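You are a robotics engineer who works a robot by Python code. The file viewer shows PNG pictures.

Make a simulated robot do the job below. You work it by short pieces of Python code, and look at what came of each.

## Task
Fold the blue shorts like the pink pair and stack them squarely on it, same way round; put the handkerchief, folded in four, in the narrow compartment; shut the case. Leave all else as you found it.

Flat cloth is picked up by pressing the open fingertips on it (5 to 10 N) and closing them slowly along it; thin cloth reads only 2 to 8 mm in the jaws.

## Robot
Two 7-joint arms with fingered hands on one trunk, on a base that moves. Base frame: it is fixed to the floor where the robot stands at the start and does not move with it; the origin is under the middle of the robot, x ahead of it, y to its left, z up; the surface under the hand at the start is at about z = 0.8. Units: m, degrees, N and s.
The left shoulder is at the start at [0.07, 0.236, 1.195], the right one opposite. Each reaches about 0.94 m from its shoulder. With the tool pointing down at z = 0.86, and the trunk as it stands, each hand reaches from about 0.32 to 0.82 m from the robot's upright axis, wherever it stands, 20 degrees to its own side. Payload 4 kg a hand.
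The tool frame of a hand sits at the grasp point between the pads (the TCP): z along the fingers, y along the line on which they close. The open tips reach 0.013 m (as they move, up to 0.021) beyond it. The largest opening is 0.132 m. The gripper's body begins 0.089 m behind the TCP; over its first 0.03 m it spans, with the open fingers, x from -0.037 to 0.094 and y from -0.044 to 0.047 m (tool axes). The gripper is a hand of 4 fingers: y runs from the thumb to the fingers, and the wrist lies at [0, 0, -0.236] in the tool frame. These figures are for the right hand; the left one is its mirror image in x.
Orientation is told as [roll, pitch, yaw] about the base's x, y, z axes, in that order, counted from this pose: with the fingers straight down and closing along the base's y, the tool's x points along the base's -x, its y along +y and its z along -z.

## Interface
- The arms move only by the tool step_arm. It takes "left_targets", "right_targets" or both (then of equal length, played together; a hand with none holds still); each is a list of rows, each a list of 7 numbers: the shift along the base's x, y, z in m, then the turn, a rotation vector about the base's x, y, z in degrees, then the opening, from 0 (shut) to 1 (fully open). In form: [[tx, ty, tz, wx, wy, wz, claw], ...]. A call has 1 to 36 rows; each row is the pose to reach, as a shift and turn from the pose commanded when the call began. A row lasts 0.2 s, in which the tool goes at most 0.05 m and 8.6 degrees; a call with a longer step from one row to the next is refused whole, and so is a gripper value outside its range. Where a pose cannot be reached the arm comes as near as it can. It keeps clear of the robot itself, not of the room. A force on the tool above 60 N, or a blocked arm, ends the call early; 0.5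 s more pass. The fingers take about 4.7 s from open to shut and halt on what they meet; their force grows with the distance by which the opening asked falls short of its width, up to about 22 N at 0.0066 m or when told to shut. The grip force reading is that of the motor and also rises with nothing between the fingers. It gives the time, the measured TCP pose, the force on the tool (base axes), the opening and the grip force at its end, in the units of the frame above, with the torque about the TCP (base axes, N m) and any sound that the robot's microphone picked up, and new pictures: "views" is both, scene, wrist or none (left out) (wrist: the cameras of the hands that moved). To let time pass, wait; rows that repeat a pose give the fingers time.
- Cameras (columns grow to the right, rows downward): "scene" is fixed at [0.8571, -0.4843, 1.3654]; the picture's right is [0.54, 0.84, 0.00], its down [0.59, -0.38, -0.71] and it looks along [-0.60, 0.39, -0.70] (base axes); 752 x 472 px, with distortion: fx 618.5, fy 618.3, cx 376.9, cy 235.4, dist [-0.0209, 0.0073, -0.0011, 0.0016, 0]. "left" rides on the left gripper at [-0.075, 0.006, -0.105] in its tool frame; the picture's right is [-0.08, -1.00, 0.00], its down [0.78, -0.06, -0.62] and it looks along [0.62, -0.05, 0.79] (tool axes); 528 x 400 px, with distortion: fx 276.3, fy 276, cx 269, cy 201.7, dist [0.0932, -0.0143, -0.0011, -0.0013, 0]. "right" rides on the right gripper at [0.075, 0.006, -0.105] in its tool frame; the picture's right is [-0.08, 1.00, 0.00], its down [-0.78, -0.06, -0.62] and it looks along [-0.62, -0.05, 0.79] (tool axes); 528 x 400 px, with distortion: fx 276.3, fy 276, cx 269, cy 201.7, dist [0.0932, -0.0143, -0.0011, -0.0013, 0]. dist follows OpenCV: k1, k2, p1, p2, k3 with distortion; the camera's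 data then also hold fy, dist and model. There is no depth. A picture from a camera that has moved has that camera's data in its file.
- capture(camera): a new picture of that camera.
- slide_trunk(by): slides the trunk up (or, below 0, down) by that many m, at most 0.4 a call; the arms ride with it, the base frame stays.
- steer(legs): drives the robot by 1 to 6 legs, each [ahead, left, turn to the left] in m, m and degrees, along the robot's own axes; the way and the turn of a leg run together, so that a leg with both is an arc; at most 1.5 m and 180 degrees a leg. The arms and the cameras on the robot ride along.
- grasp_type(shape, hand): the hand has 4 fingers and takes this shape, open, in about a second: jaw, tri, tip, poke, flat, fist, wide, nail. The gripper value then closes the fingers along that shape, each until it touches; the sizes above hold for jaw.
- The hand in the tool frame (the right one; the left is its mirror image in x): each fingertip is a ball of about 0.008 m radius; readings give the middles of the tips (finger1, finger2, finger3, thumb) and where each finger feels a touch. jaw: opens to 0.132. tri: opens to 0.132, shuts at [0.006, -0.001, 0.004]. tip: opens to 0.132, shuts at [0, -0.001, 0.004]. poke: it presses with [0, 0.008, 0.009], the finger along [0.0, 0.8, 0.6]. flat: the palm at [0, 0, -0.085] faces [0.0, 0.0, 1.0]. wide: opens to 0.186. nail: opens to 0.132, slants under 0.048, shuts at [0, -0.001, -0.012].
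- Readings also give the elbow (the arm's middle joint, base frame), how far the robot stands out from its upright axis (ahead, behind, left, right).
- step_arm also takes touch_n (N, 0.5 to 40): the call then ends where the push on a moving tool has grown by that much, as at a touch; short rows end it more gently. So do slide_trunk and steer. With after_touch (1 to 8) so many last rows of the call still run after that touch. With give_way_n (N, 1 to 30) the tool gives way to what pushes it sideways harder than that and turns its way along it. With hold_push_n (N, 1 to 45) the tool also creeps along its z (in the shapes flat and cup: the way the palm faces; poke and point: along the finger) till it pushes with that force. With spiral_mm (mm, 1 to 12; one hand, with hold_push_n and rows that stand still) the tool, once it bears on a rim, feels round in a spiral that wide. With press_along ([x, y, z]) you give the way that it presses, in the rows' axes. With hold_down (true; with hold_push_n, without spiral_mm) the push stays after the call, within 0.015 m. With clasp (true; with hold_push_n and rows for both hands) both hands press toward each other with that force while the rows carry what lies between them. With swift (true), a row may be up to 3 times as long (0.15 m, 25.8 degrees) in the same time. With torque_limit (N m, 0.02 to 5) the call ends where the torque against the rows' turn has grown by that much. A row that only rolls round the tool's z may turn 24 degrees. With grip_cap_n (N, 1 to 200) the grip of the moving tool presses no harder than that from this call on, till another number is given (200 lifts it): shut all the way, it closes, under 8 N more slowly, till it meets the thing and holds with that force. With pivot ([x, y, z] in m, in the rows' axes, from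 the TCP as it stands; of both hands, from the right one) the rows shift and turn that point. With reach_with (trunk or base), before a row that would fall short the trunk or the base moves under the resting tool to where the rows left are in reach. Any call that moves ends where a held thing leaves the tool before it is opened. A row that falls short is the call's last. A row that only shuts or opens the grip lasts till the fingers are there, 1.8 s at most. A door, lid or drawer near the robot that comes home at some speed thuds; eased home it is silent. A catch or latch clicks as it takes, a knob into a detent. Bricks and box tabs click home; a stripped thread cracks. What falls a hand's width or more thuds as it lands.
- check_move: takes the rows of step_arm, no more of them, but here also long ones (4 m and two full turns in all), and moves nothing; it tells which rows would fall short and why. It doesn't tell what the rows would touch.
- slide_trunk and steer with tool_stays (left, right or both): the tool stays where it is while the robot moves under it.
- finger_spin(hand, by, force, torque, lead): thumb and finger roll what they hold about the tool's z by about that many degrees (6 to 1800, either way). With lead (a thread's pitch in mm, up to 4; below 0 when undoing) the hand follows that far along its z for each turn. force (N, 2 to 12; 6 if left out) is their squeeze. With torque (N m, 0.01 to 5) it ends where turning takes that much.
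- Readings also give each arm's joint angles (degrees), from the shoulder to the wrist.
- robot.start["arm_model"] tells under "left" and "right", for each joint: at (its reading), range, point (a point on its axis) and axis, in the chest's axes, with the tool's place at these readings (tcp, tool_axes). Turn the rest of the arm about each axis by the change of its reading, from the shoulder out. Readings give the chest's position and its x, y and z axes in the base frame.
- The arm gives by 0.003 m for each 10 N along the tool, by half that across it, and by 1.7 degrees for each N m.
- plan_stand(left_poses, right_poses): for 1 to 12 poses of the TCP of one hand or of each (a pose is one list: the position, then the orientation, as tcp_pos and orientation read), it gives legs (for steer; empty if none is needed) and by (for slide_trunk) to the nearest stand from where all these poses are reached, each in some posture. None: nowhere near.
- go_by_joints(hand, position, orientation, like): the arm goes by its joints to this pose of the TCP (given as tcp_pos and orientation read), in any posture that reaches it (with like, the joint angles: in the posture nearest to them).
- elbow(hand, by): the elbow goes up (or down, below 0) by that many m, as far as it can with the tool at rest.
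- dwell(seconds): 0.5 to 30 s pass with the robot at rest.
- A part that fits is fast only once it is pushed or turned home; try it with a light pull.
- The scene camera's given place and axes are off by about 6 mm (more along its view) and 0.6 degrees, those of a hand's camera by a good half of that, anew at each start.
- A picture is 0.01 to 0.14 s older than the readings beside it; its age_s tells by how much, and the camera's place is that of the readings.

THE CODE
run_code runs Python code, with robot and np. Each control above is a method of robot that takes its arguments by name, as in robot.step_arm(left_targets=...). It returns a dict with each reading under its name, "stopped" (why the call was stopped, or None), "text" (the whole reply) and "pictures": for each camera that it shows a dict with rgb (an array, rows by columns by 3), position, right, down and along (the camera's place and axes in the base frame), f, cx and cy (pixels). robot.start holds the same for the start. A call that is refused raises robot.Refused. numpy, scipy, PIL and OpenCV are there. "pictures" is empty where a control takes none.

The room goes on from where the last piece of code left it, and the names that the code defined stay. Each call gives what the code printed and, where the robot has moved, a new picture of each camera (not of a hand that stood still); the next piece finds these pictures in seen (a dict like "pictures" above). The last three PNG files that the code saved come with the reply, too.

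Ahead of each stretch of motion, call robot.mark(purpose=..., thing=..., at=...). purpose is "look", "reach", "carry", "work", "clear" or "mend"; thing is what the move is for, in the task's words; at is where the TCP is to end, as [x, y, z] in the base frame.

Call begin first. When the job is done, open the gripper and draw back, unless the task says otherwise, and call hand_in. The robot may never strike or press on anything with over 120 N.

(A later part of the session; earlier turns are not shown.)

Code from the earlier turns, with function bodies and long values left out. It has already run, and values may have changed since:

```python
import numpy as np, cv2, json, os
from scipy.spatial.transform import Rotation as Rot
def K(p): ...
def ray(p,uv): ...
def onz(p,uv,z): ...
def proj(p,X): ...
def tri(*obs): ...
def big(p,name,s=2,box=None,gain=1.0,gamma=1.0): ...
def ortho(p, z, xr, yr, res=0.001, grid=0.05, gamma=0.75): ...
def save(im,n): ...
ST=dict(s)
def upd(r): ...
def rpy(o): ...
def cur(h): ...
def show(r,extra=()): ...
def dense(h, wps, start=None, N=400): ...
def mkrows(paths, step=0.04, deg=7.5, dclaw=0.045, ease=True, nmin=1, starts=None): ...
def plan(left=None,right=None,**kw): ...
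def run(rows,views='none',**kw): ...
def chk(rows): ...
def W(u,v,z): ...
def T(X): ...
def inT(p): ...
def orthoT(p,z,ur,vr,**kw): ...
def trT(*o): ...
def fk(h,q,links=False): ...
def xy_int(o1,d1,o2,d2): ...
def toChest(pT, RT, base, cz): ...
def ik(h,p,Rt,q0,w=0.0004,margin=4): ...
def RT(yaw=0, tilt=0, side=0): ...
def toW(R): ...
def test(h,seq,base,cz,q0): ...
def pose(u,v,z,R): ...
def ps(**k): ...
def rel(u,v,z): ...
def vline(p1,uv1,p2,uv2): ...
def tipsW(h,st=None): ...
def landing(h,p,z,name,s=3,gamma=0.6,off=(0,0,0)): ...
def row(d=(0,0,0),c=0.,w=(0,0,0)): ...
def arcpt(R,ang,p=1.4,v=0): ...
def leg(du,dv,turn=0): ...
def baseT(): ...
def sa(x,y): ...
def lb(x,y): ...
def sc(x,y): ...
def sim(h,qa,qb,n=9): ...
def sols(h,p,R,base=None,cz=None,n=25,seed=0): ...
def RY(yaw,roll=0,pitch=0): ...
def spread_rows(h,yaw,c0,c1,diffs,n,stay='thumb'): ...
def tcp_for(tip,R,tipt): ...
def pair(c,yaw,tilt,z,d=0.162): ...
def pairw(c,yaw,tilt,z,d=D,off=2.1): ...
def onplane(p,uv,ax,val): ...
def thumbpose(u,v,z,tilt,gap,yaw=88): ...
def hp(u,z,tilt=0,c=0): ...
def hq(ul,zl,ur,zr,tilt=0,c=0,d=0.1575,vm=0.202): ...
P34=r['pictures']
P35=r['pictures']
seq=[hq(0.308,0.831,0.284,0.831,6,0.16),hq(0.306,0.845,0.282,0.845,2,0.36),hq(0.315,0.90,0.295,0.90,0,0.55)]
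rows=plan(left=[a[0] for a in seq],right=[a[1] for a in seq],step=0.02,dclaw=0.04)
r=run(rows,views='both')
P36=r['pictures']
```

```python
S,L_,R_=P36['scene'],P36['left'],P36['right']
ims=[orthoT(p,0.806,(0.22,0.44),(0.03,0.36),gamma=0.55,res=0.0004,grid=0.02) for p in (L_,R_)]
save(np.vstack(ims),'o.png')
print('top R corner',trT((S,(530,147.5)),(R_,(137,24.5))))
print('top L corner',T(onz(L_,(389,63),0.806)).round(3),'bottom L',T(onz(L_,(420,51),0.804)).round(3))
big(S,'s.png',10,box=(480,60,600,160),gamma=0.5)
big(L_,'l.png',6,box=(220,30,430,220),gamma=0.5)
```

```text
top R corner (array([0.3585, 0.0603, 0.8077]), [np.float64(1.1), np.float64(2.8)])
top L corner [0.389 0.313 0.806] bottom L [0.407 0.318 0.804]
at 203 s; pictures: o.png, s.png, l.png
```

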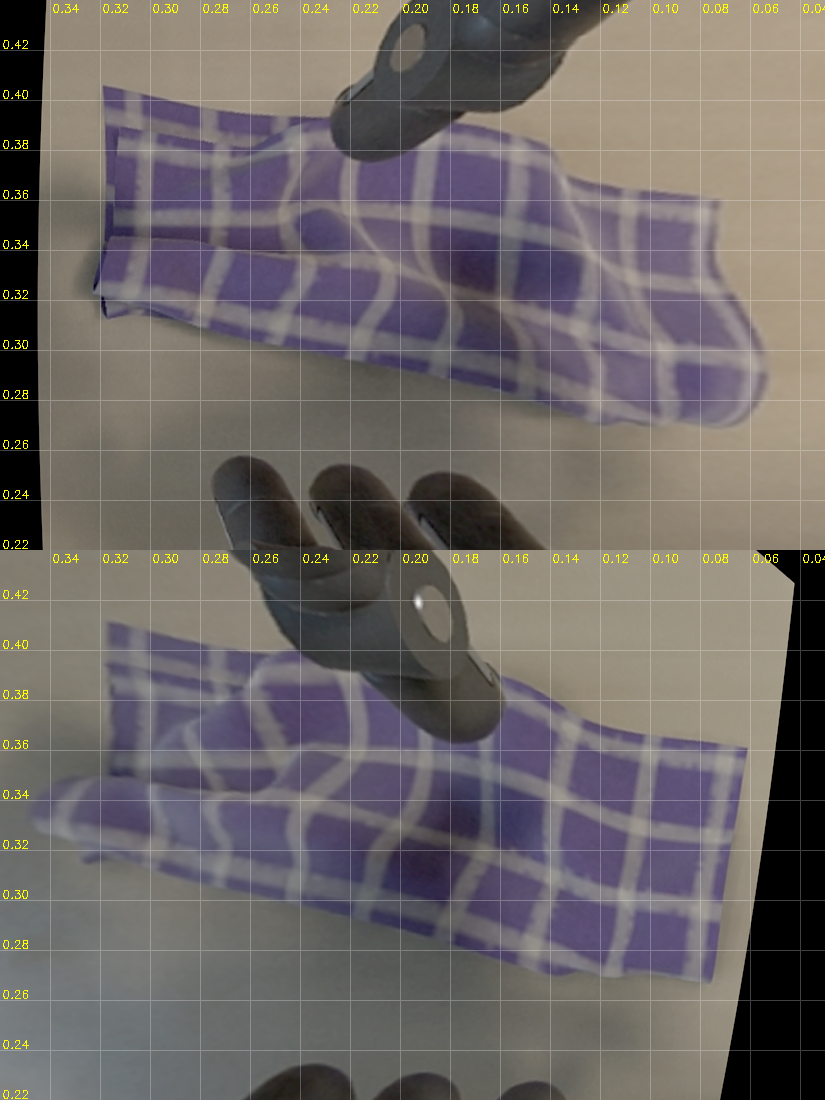

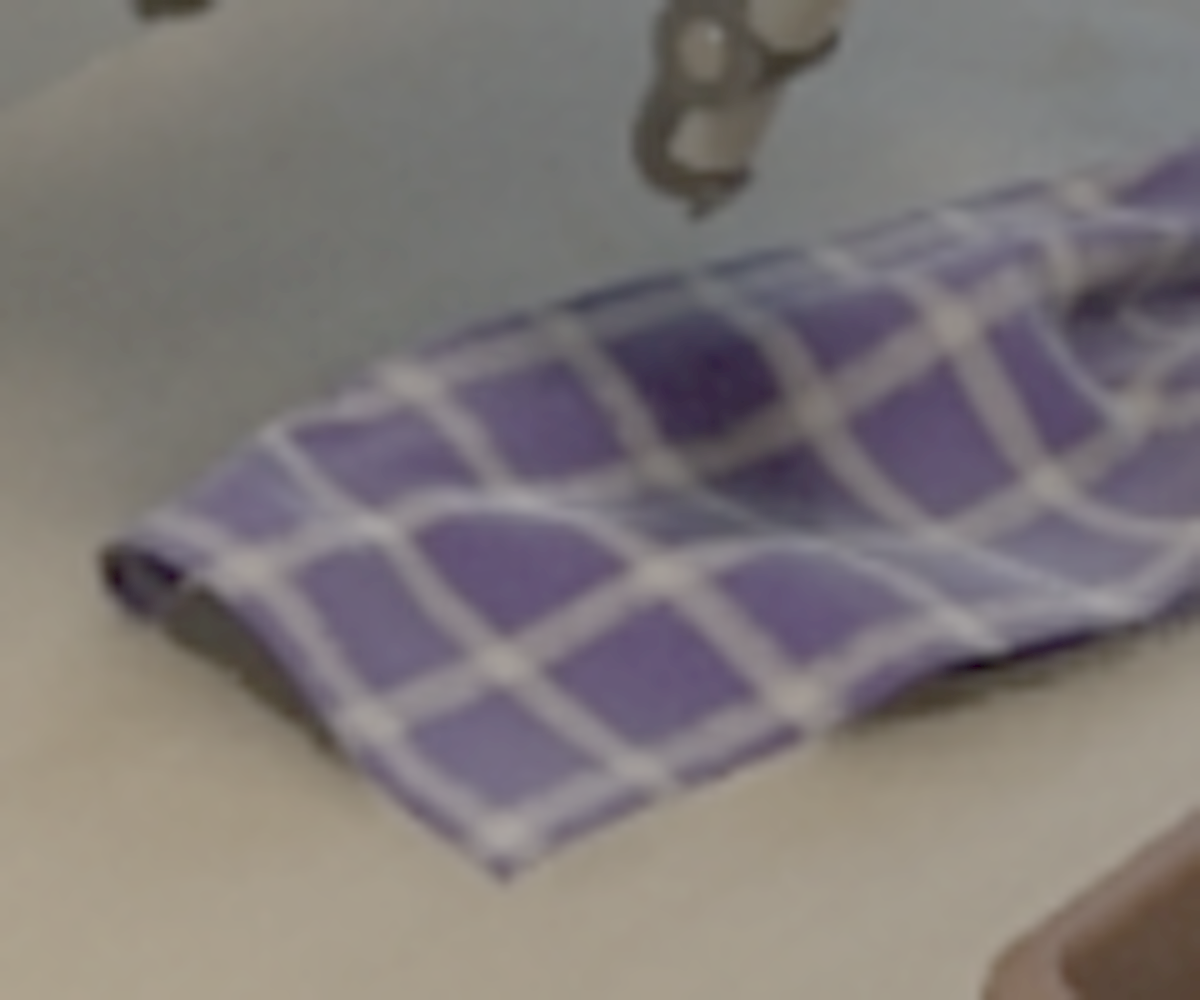

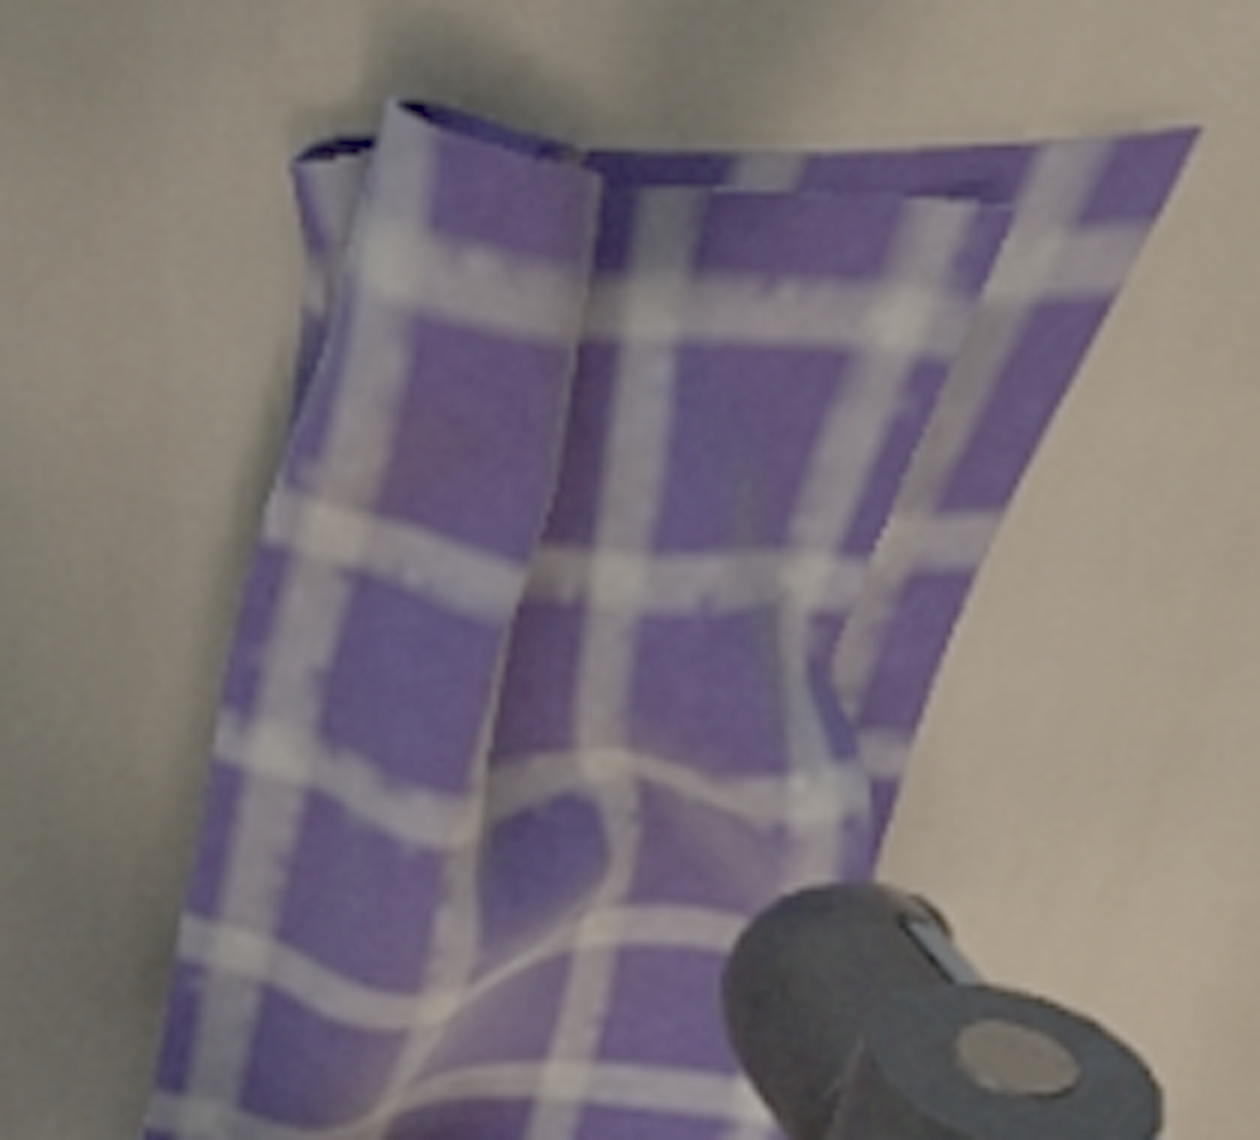

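```python
RL=toW(RY(175,1.5));RR_=toW(RY(0,1.5));c0=0.38
rows=plan(left=[(W(0.345,0.29,0.885),toW(RY(132,1)),0.42),(W(0.372,0.273,0.85),RL,c0),(W(0.372,0.273,0.826),RL,c0)],
          right=[(W(0.32,0.105,0.885),toW(RY(42,1)),0.42),(W(0.345,0.116,0.85),RR_,c0),(W(0.345,0.116,0.826),RR_,c0)],step=0.02,deg=7.5,dclaw=0.04)
c=robot.check_move(**rows);print(c['text'][:400]);print(len(rows['left_targets']))
rows2=plan(left=[(W(0.345,0.29,0.885),toW(RY(132,1)),0.42),(W(0.372,0.273,0.85),RL,c0),(W(0.372,0.273,0.816),RL,c0),(W(0.371,0.263,0.816),RL,0),(W(0.34,0.263,0.97),RL,0)],
          right=[(W(0.32,0.105,0.885),toW(RY(42,1)),0.42),(W(0.345,0.116,0.85),RR_,c0),(W(0.345,0.116,0.816),RR_,c0),(W(0.345,0.126,0.816),RR_,0),(W(0.314,0.126,0.97),RR_,0)],step=0.045,deg=8,dclaw=0.2)
c2=robot.check_move(**rows2);print(c2['text'][:400])
if 'every row is in reach' in c['text'] and 'every row is in reach' in c2['text']:
    robot.mark(purpose='mend',thing='handkerchief',at=list(W(0.372,0.273,0.816)))
    r=run(rows,views='both');show(r);P37=r['pictures']
    landing('left',P37['left'],0.806,'l.png',s=2,gamma=0.5);landing('right',P37['right'],0.806,'r.png',s=2,gamma=0.5)
    big(P37['scene'],'s.png',5,box=(460,0,700,200),gamma=0.55)
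```

```text
every row is in reach
left fingertips at the last pose, as now bent (base frame): [[0.3, 0.288, 0.822], [0.323, 0.29, 0.821], [0.346, 0.292, 0.821], [0.315, 0.376, 0.821]]
right fingertips at the last pose, as now bent (base frame): [[0.29, 0.212, 0.822], [0.312, 0.216, 0.822], [0.335, 0.22, 0.822], [0.328, 0.131, 0.821]]
15
every row is in reach
left fingertips at the last pose, as now bent (base frame): [[0.27, 0.273, 0.966], [0.293, 0.275, 0.965], [0.316, 0.277, 0.965], [0.286, 0.36, 0.965]]
right fingertips at the last pose, as now bent (base frame): [[0.257, 0.217, 0.966], [0.28, 0.221, 0.966], [0.303, 0.225, 0.966], [0.295, 0.135, 0.965]]
t 206.9 stopped: None
left tcp_pos=[0.3198, 0.3329, 0.8267] orientation=[1.4, 0.0, -174.9] force=[0.0, -0.6, -0.3] finger_gap=0.0504 grasp_force=0.0 joint angles=[96.1, 12.2, -111.9, 73.5, -70.7, 12.3, 44.9] elbow=[0.0681, 0.458, 1.2221]
right tcp_pos=[0.3198, 0.1742, 0.8259] orientation=[1.5, 0.4, 10.1] force=[-0.3, 0.5, 0.4] finger_gap=0.0501 grasp_force=0.0 joint angles=[98.1, 19.2, -112.2, 92.1, -68.7, 7.3, 85.0] elbow=[0.2892, -0.102, 1.2328]
base [-0.21, 0.0403, 22.3] chest [-0.2042, 0.043, 1.1968]
left joints allow a turn about the tool's z of [240.0, -130.0]
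right joints allow a turn about the tool's z of [90.0, -270.0]
at 207 s; pictures: scene, right, left, l.png, r.png, s.png
```

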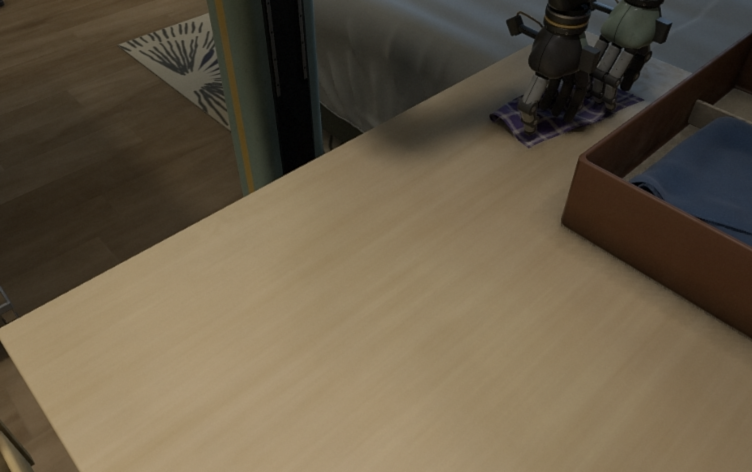

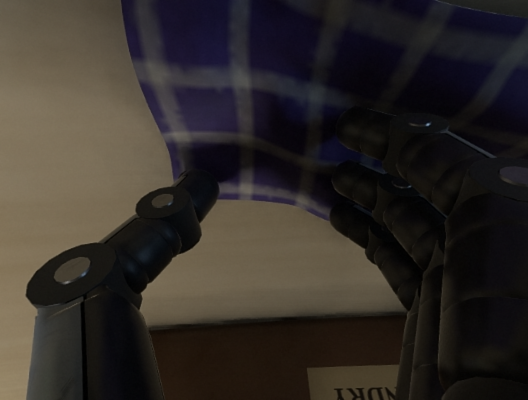

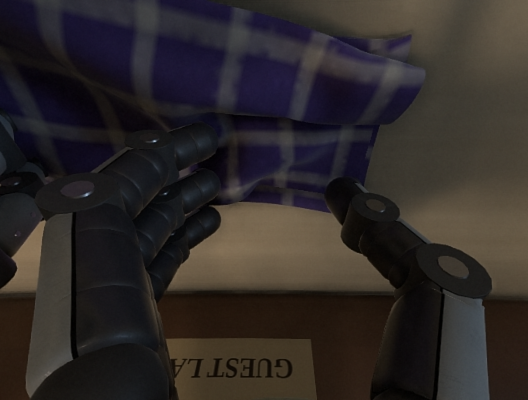

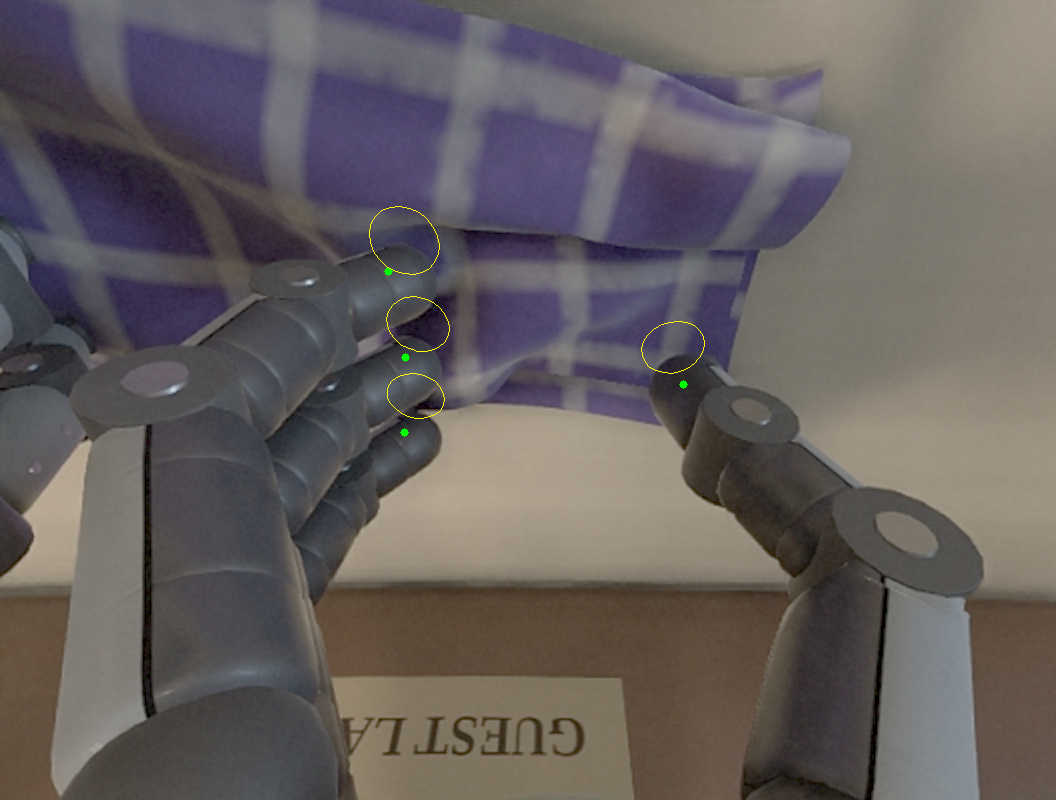

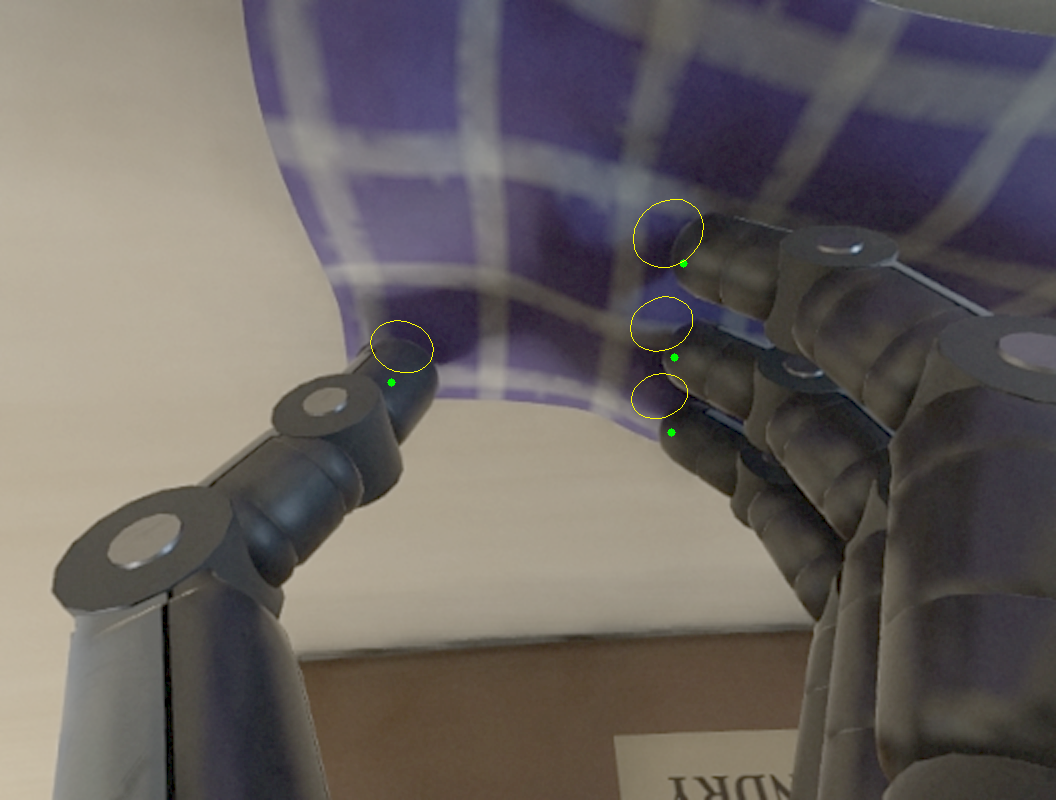

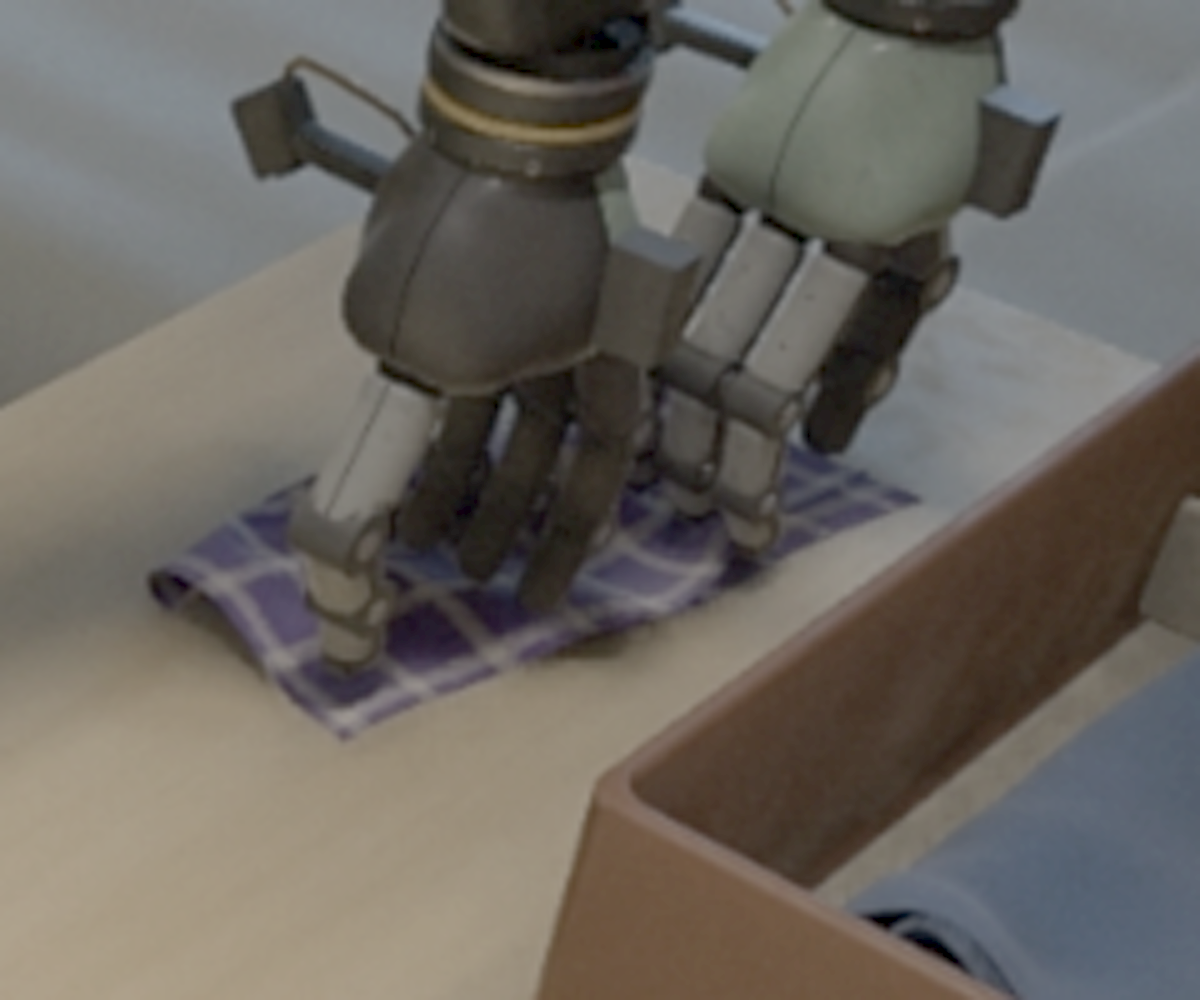

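```python
rl=[row((0,0,-0.005),c0),row((0,0,-0.009),c0)]+[row((0,0,-0.0095),c0)]*3
r=run({'left_targets':rl,'right_targets':rl},hold_push_n=6);show(r)
print(np.array([T(t) for t in tipsW('left')]).round(4));print(np.array([T(t) for t in tipsW('right')]).round(4))
if min(r['left_force'][2],r['right_force'][2])>4:
    fs=list(np.linspace(0,1,12)[1:])+[1,1]
    rl=[row((-0.0008*f,-0.009*f,0),c0*(1-f)) for f in fs];rr=[row((0,0.009*f,0),c0*(1-f)) for f in fs]
    r=run({'left_targets':rl,'right_targets':rr},hold_push_n=6,grip_cap_n=14,views='both');show(r);P38=r['pictures']
    big(P38['scene'],'s.png',5,box=(460,0,700,200),gamma=0.55);big(P38['left'],'l.png',2,gamma=0.5);big(P38['right'],'r.png',2,gamma=0.5)
```

```text
t 208.4 stopped: None
left tcp_pos=[0.319, 0.3332, 0.8165] orientation=[0.9, 0.0, -174.8] force=[-0.1, -0.9, 7.2] finger_gap=0.0501 grasp_force=0.1 joint angles=[95.0, 11.5, -112.4, 72.3, -70.3, 11.6, 44.7] elbow=[0.0699, 0.455, 1.2151]
right tcp_pos=[0.3199, 0.1739, 0.8163] orientation=[1.1, 0.3, 10.2] force=[-0.9, 0.7, 8.0] finger_gap=0.0503 grasp_force=0.0 joint angles=[97.1, 18.6, -112.6, 90.9, -68.4, 6.6, 84.4] elbow=[0.2893, -0.0991, 1.2272]
base [-0.21, 0.0403, 22.3] chest [-0.2058, 0.0425, 1.1968]
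left_mean force [-1.27, -0.23, 8.93]
right_mean force [0.11, -0.05, 8.92]
left joints allow a turn about the tool's z of [230.0, -130.0]
right joints allow a turn about the tool's z of [90.0, -270.0]
[[0.3464 0.242  0.8117]
 [0.3688 0.2398 0.8121]
 [0.3921 0.2375 0.8113]
 [0.3753 0.307  0.8122]]
[[0.3212 0.1484 0.8122]
 [0.3449 0.1485 0.8117]
 [0.3683 0.1494 0.8117]
 [0.3451 0.0825 0.8115]]
t 210.0 stopped: stopped in row 2 (left hand): the held thing left the tool; the commanded pose is now the measured one
left tcp_pos=[0.3196, 0.3302, 0.8166] orientation=[1.3, 0.0, -174.9] force=[0.2, -2.7, 5.0] finger_gap=0.0423 grasp_force=0.0 joint angles=[95.0, 11.7, -112.0, 72.7, -70.2, 11.6, 44.8] elbow=[0.0701, 0.4562, 1.2148]
right tcp_pos=[0.3198, 0.1758, 0.8157] orientation=[1.7, 0.3, 10.2] force=[-0.6, 1.2, 2.6] finger_gap=0.0283 grasp_force=3.6 joint angles=[96.9, 18.9, -112.4, 91.2, -68.0, 6.4, 84.5] elbow=[0.289, -0.0999, 1.2261]
base [-0.21, 0.0403, 22.3] chest [-0.2046, 0.0428, 1.1969]
left joints allow a turn about the tool's z of [240.0, -130.0]
right joints allow a turn about the tool's z of [90.0, -270.0]
stopped in row 2 (left hand) the held thing left the tool; the commanded pose is now the measured one
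at 210 s; pictures: scene, right, left, s.png, l.png, r.png
```

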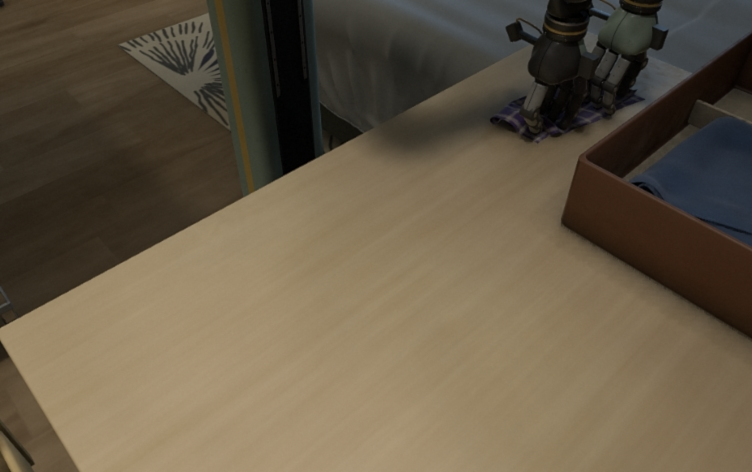

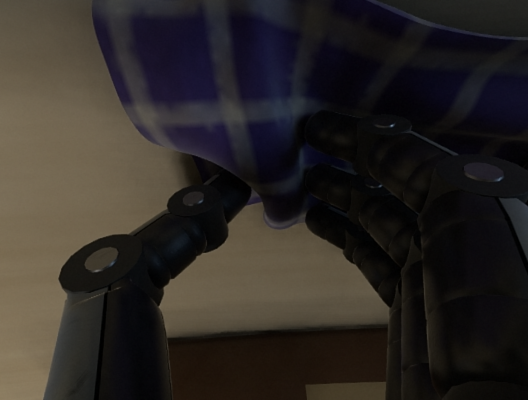

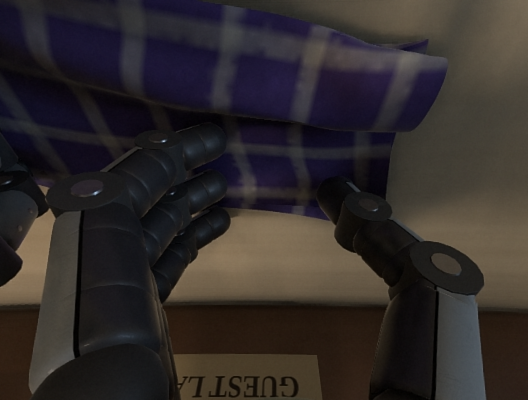

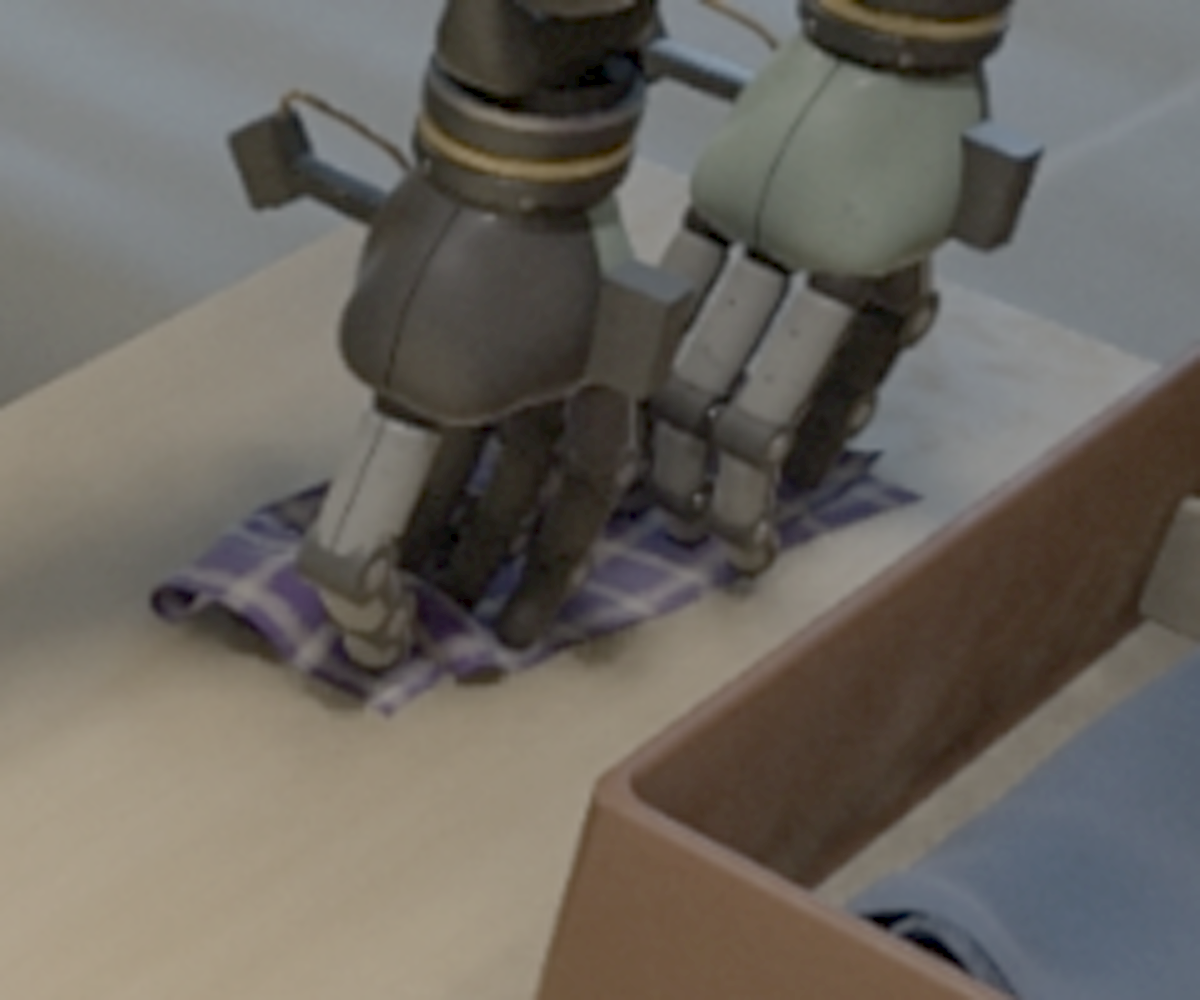

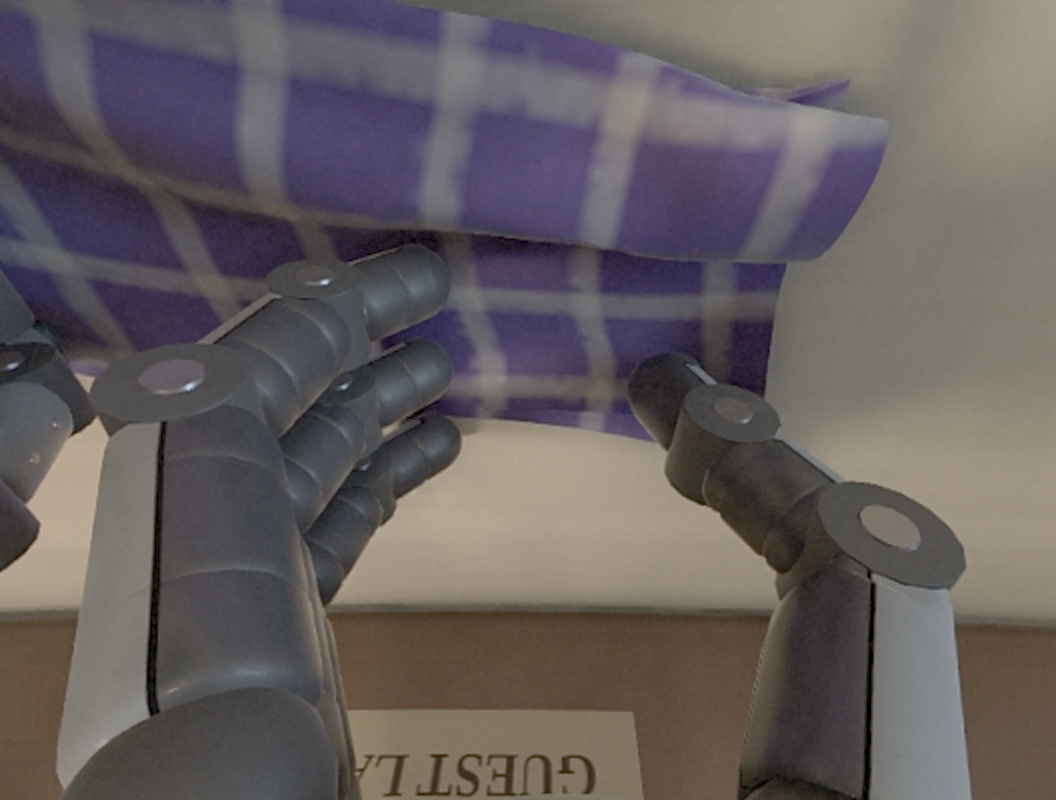

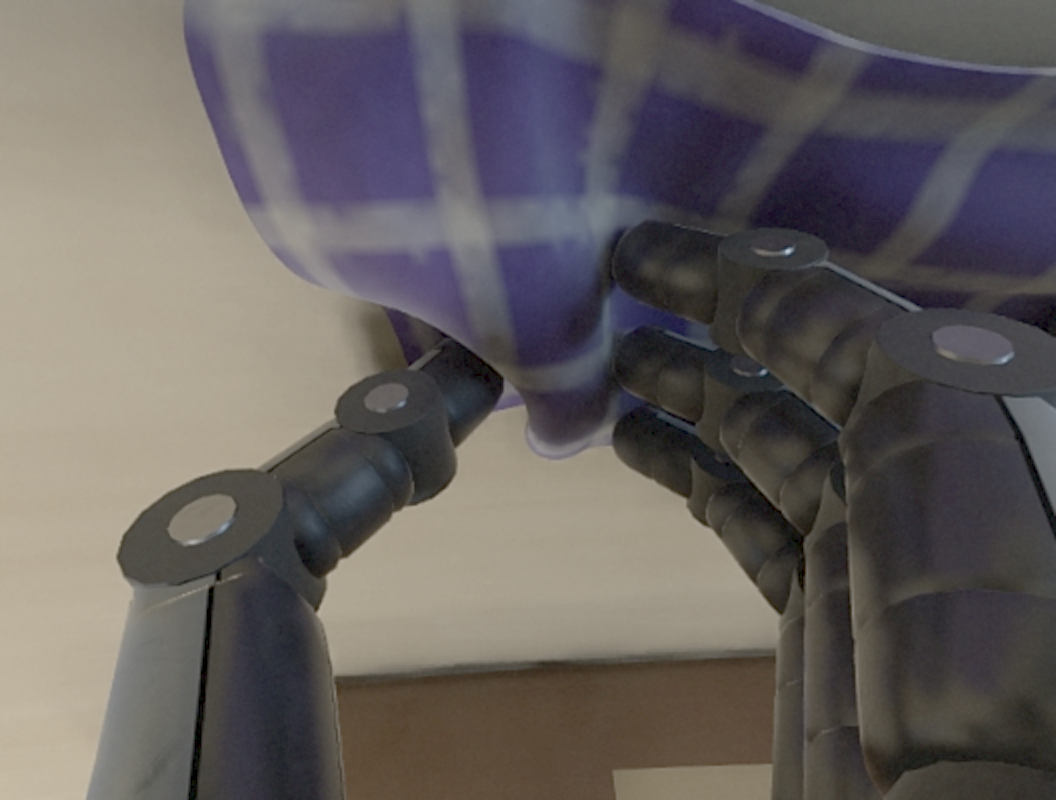

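```python
cl=ST['left_finger_gap']/0.132;cr=ST['right_finger_gap']/0.132;print(cl,cr)
r=run({'left_targets':[row((0,0,-0.0005),cl)]*3,'right_targets':[row((0,0,-0.001),cr)]*3},hold_push_n=7);show(r)
if r['stopped'] is None:
    fs=list(np.linspace(0,1,10)[1:])+[1,1]
    rl=[row((-0.0008*f,-0.011*f,0),cl*(1-f)) for f in fs];rr=[row((0,0.004*f,0),cr*(1-f)) for f in fs]
    r=run({'left_targets':rl,'right_targets':rr},hold_push_n=7,grip_cap_n=14,views='both');show(r);P39=r['pictures']
    big(P39['scene'],'s.png',5,box=(460,0,700,200),gamma=0.55);big(P39['left'],'l.png',2,gamma=0.5);big(P39['right'],'r.png',2,gamma=0.5)
```

```text
0.32045454545454544 0.2143939393939394
t 211.4 stopped: None
left tcp_pos=[0.3196, 0.3318, 0.8167] orientation=[0.9, 0.1, -174.9] force=[0.6, -0.3, 8.4] finger_gap=0.0413 grasp_force=0.0 joint angles=[95.0, 11.5, -112.2, 72.5, -70.3, 11.3, 44.8] elbow=[0.07, 0.4551, 1.215]
right tcp_pos=[0.3196, 0.177, 0.8158] orientation=[1.5, 0.2, 10.2] force=[-0.8, 1.8, 8.1] finger_gap=0.0289 grasp_force=0.0 joint angles=[96.8, 18.6, -112.4, 90.8, -68.1, 6.4, 84.4] elbow=[0.2889, -0.0978, 1.225]
base [-0.21, 0.0404, 22.3] chest [-0.2058, 0.0426, 1.1969]
left_mean force [0.57, -1.07, 7.69]
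right_mean force [-0.53, 1.52, 7.31]
left joints allow a turn about the tool's z of [240.0, -130.0]
right joints allow a turn about the tool's z of [90.0, -270.0]
t 214.2 stopped: None
left tcp_pos=[0.3211, 0.3187, 0.815] orientation=[1.6, 0.1, -174.9] force=[-0.3, -1.3, 9.3] finger_gap=0.0057 grasp_force=14.3 joint angles=[94.4, 10.6, -111.6, 72.2, -70.1, 11.4, 45.4] elbow=[0.0729, 0.45, 1.212]
right tcp_pos=[0.3189, 0.1799, 0.8147] orientation=[1.9, 0.2, 10.1] force=[-0.2, 0.1, 7.7] finger_gap=0.0068 grasp_force=13.8 joint angles=[96.5, 18.3, -112.2, 90.4, -67.9, 6.3, 84.4] elbow=[0.2892, -0.097, 1.2239]
base [-0.21, 0.0404, 22.3] chest [-0.2058, 0.0422, 1.1968]
left_mean force [-0.41, -1.96, 9.08]
right_mean force [-0.32, 0.62, 7.36]
left joints allow a turn about the tool's z of [240.0, -130.0]
right joints allow a turn about the tool's z of [90.0, -270.0]
at 214 s; pictures: scene, right, left, s.png, l.png, r.png
```

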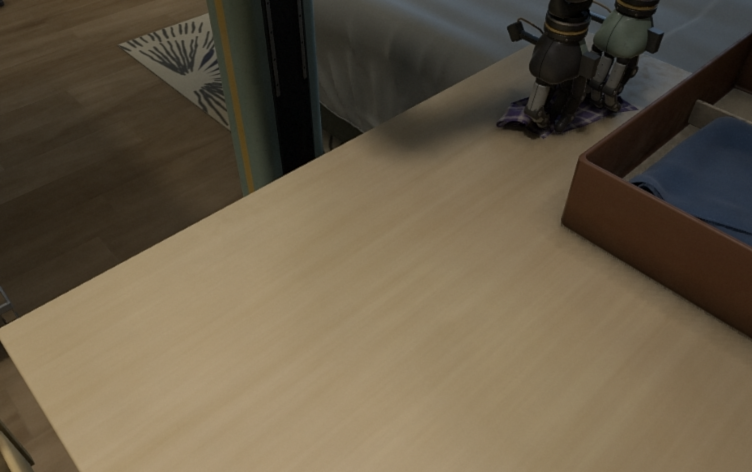

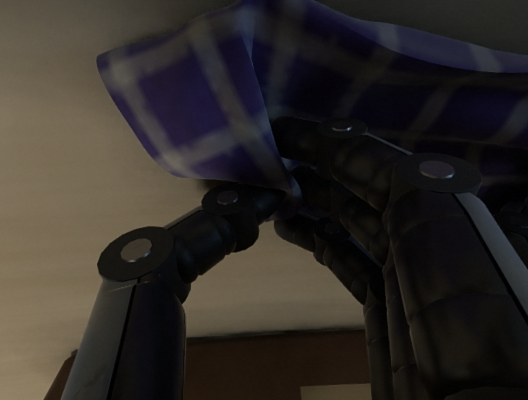

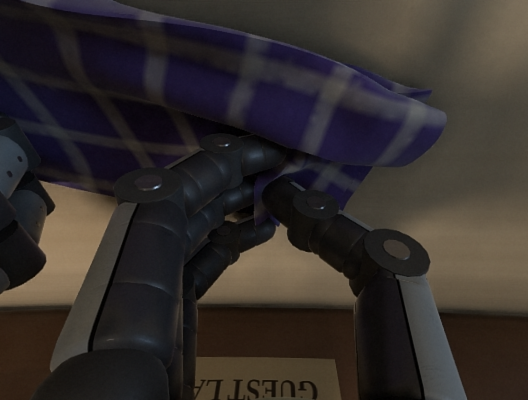

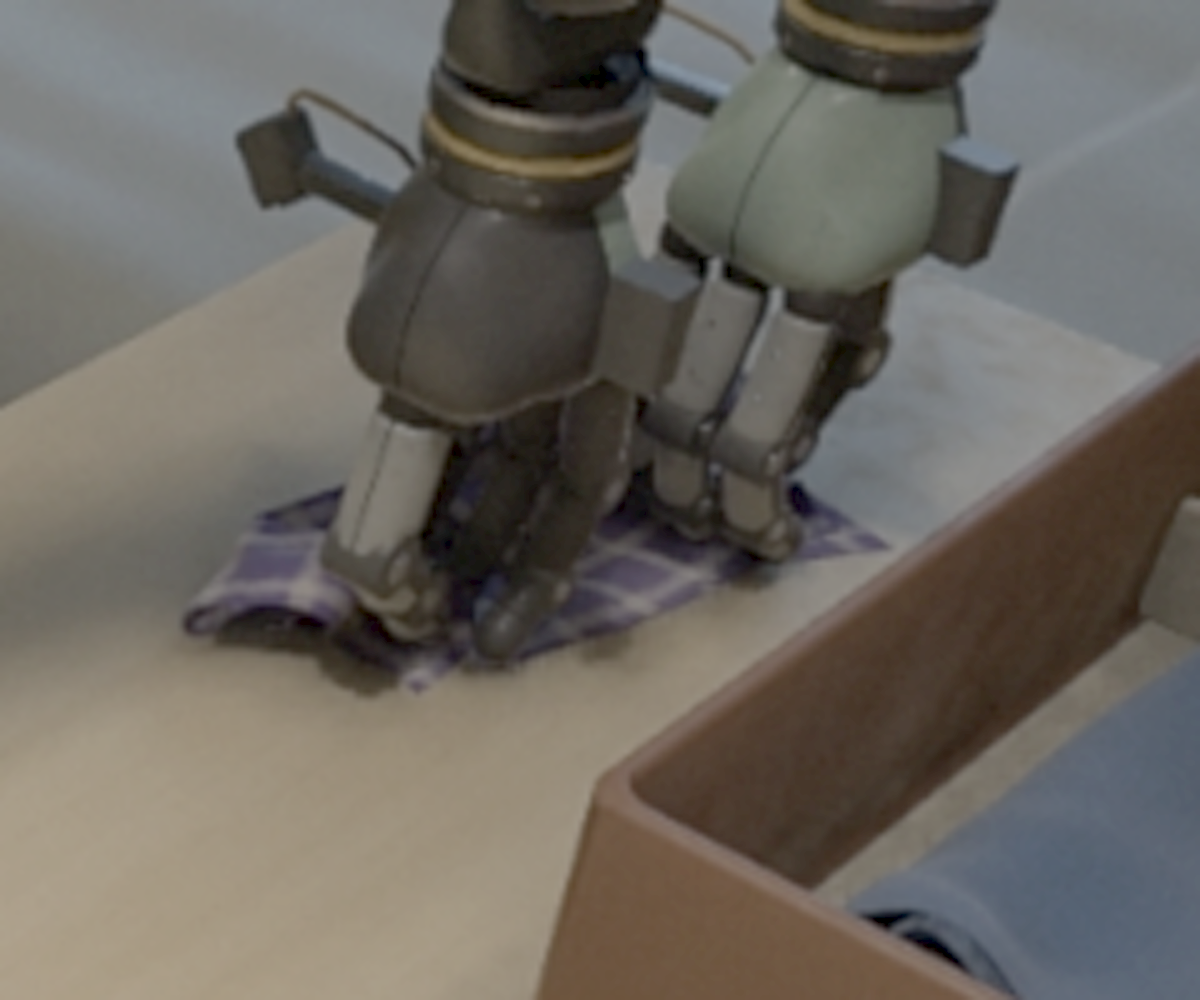

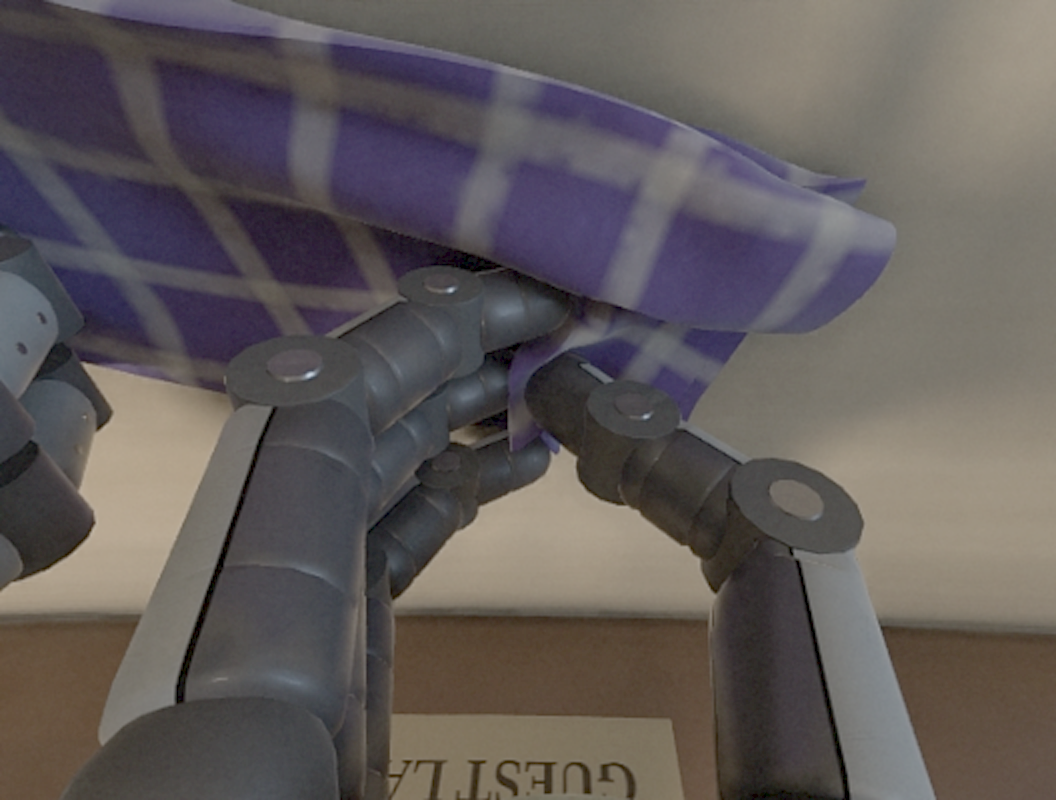

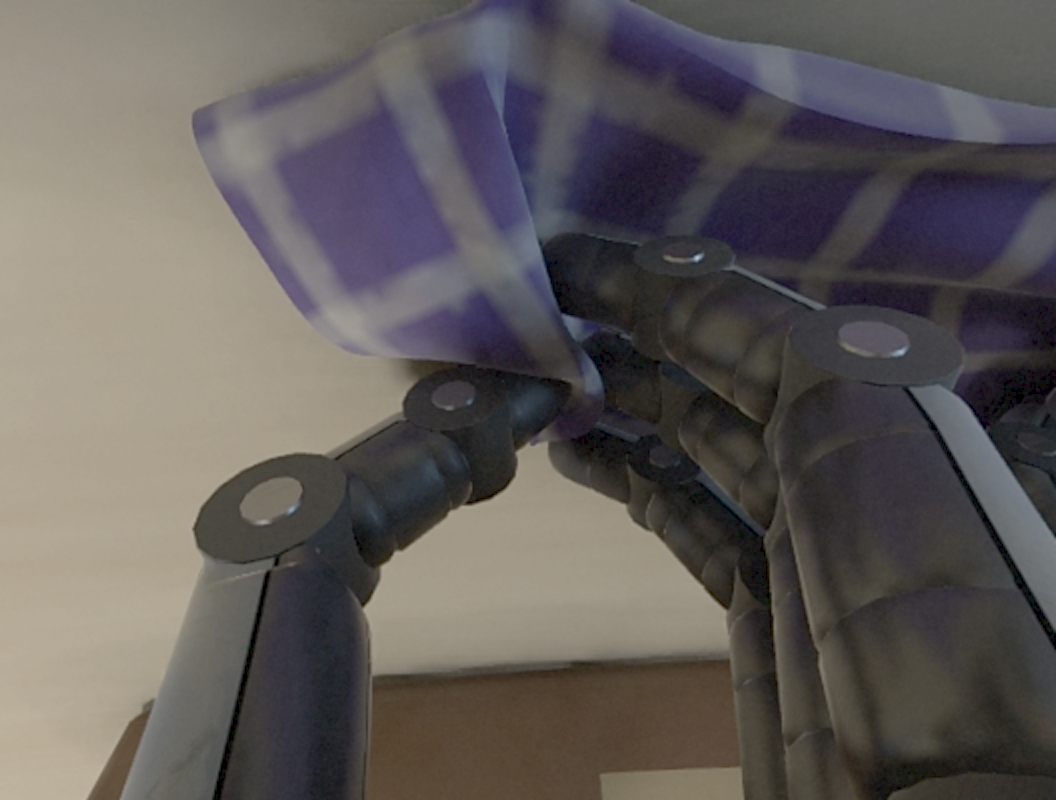

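```python
pl,pr=T(ST['left_tcp_pos']),T(ST['right_tcp_pos']);print(pl,pr,np.linalg.norm(pl-pr))
def hr(u,z,skew=0.026,d=0.1375,vm=0.191,c=0,dz=0,pitch=0):
    dv=np.sqrt(d*d-skew**2);rot=np.degrees(np.arcsin(0.026/d)-np.arcsin(skew/d))
    Rt=Rot.from_euler('y',-pitch,degrees=True)
    return (W(u+skew/2,vm+dv/2,z+dz),toW(Rt*RY(175+rot,1.5)),c),(W(u-skew/2,vm-dv/2,z),toW(Rt*RY(0+rot,1.5)),c)
seq=[hr(0.356,0.84),hr(0.335,0.91,0.02),hr(0.31,0.965,0.012)]
rows=plan(left=[a[0] for a in seq],right=[a[1] for a in seq],step=0.016)
c=robot.check_move(**rows);print(c['text'][:200])
r=run(rows,views='both');show(r);P40=r['pictures']
big(P40['scene'],'s.png',5,box=(460,0,700,200),gamma=0.55);big(P40['left'],'l.png',2,gamma=0.5);big(P40['right'],'r.png',2,gamma=0.5)
```

```text
[0.37156344 0.2580998  0.815     ] [0.3452945  0.12179051 0.8147    ] 0.13881775822999012
every row is in reach
left fingertips at the last pose, as now bent (base frame): [[0.244, 0.303, 0.959], [0.268, 0.299, 0.956], [0.289, 0.312, 0.958], [0.265, 0.315, 0.96]]
right fingertips at the la
t 217.4 stopped: None
left tcp_pos=[0.2662, 0.3116, 0.9607] orientation=[1.4, 0.1, -169.1] force=[0.0, -1.4, -0.3] finger_gap=0.0001 grasp_force=14.0 joint angles=[117.1, 17.1, -115.2, 95.0, -69.6, 24.6, 65.3] elbow=[0.023, 0.473, 1.34]
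right tcp_pos=[0.2785, 0.174, 0.9619] orientation=[1.3, 0.2, 15.7] force=[-0.3, 1.5, 0.1] finger_gap=0.0 grasp_force=14.1 joint angles=[118.6, 19.0, -113.5, 104.4, -68.7, 22.8, 91.0] elbow=[0.2581, -0.1138, 1.3479]
base [-0.21, 0.0403, 22.3] chest [-0.2047, 0.0431, 1.1972]
left joints allow a turn about the tool's z of [250.0, -110.0]
right joints allow a turn about the tool's z of [80.0, -270.0]
at 218 s; pictures: scene, right, left, s.png, l.png, r.png
```

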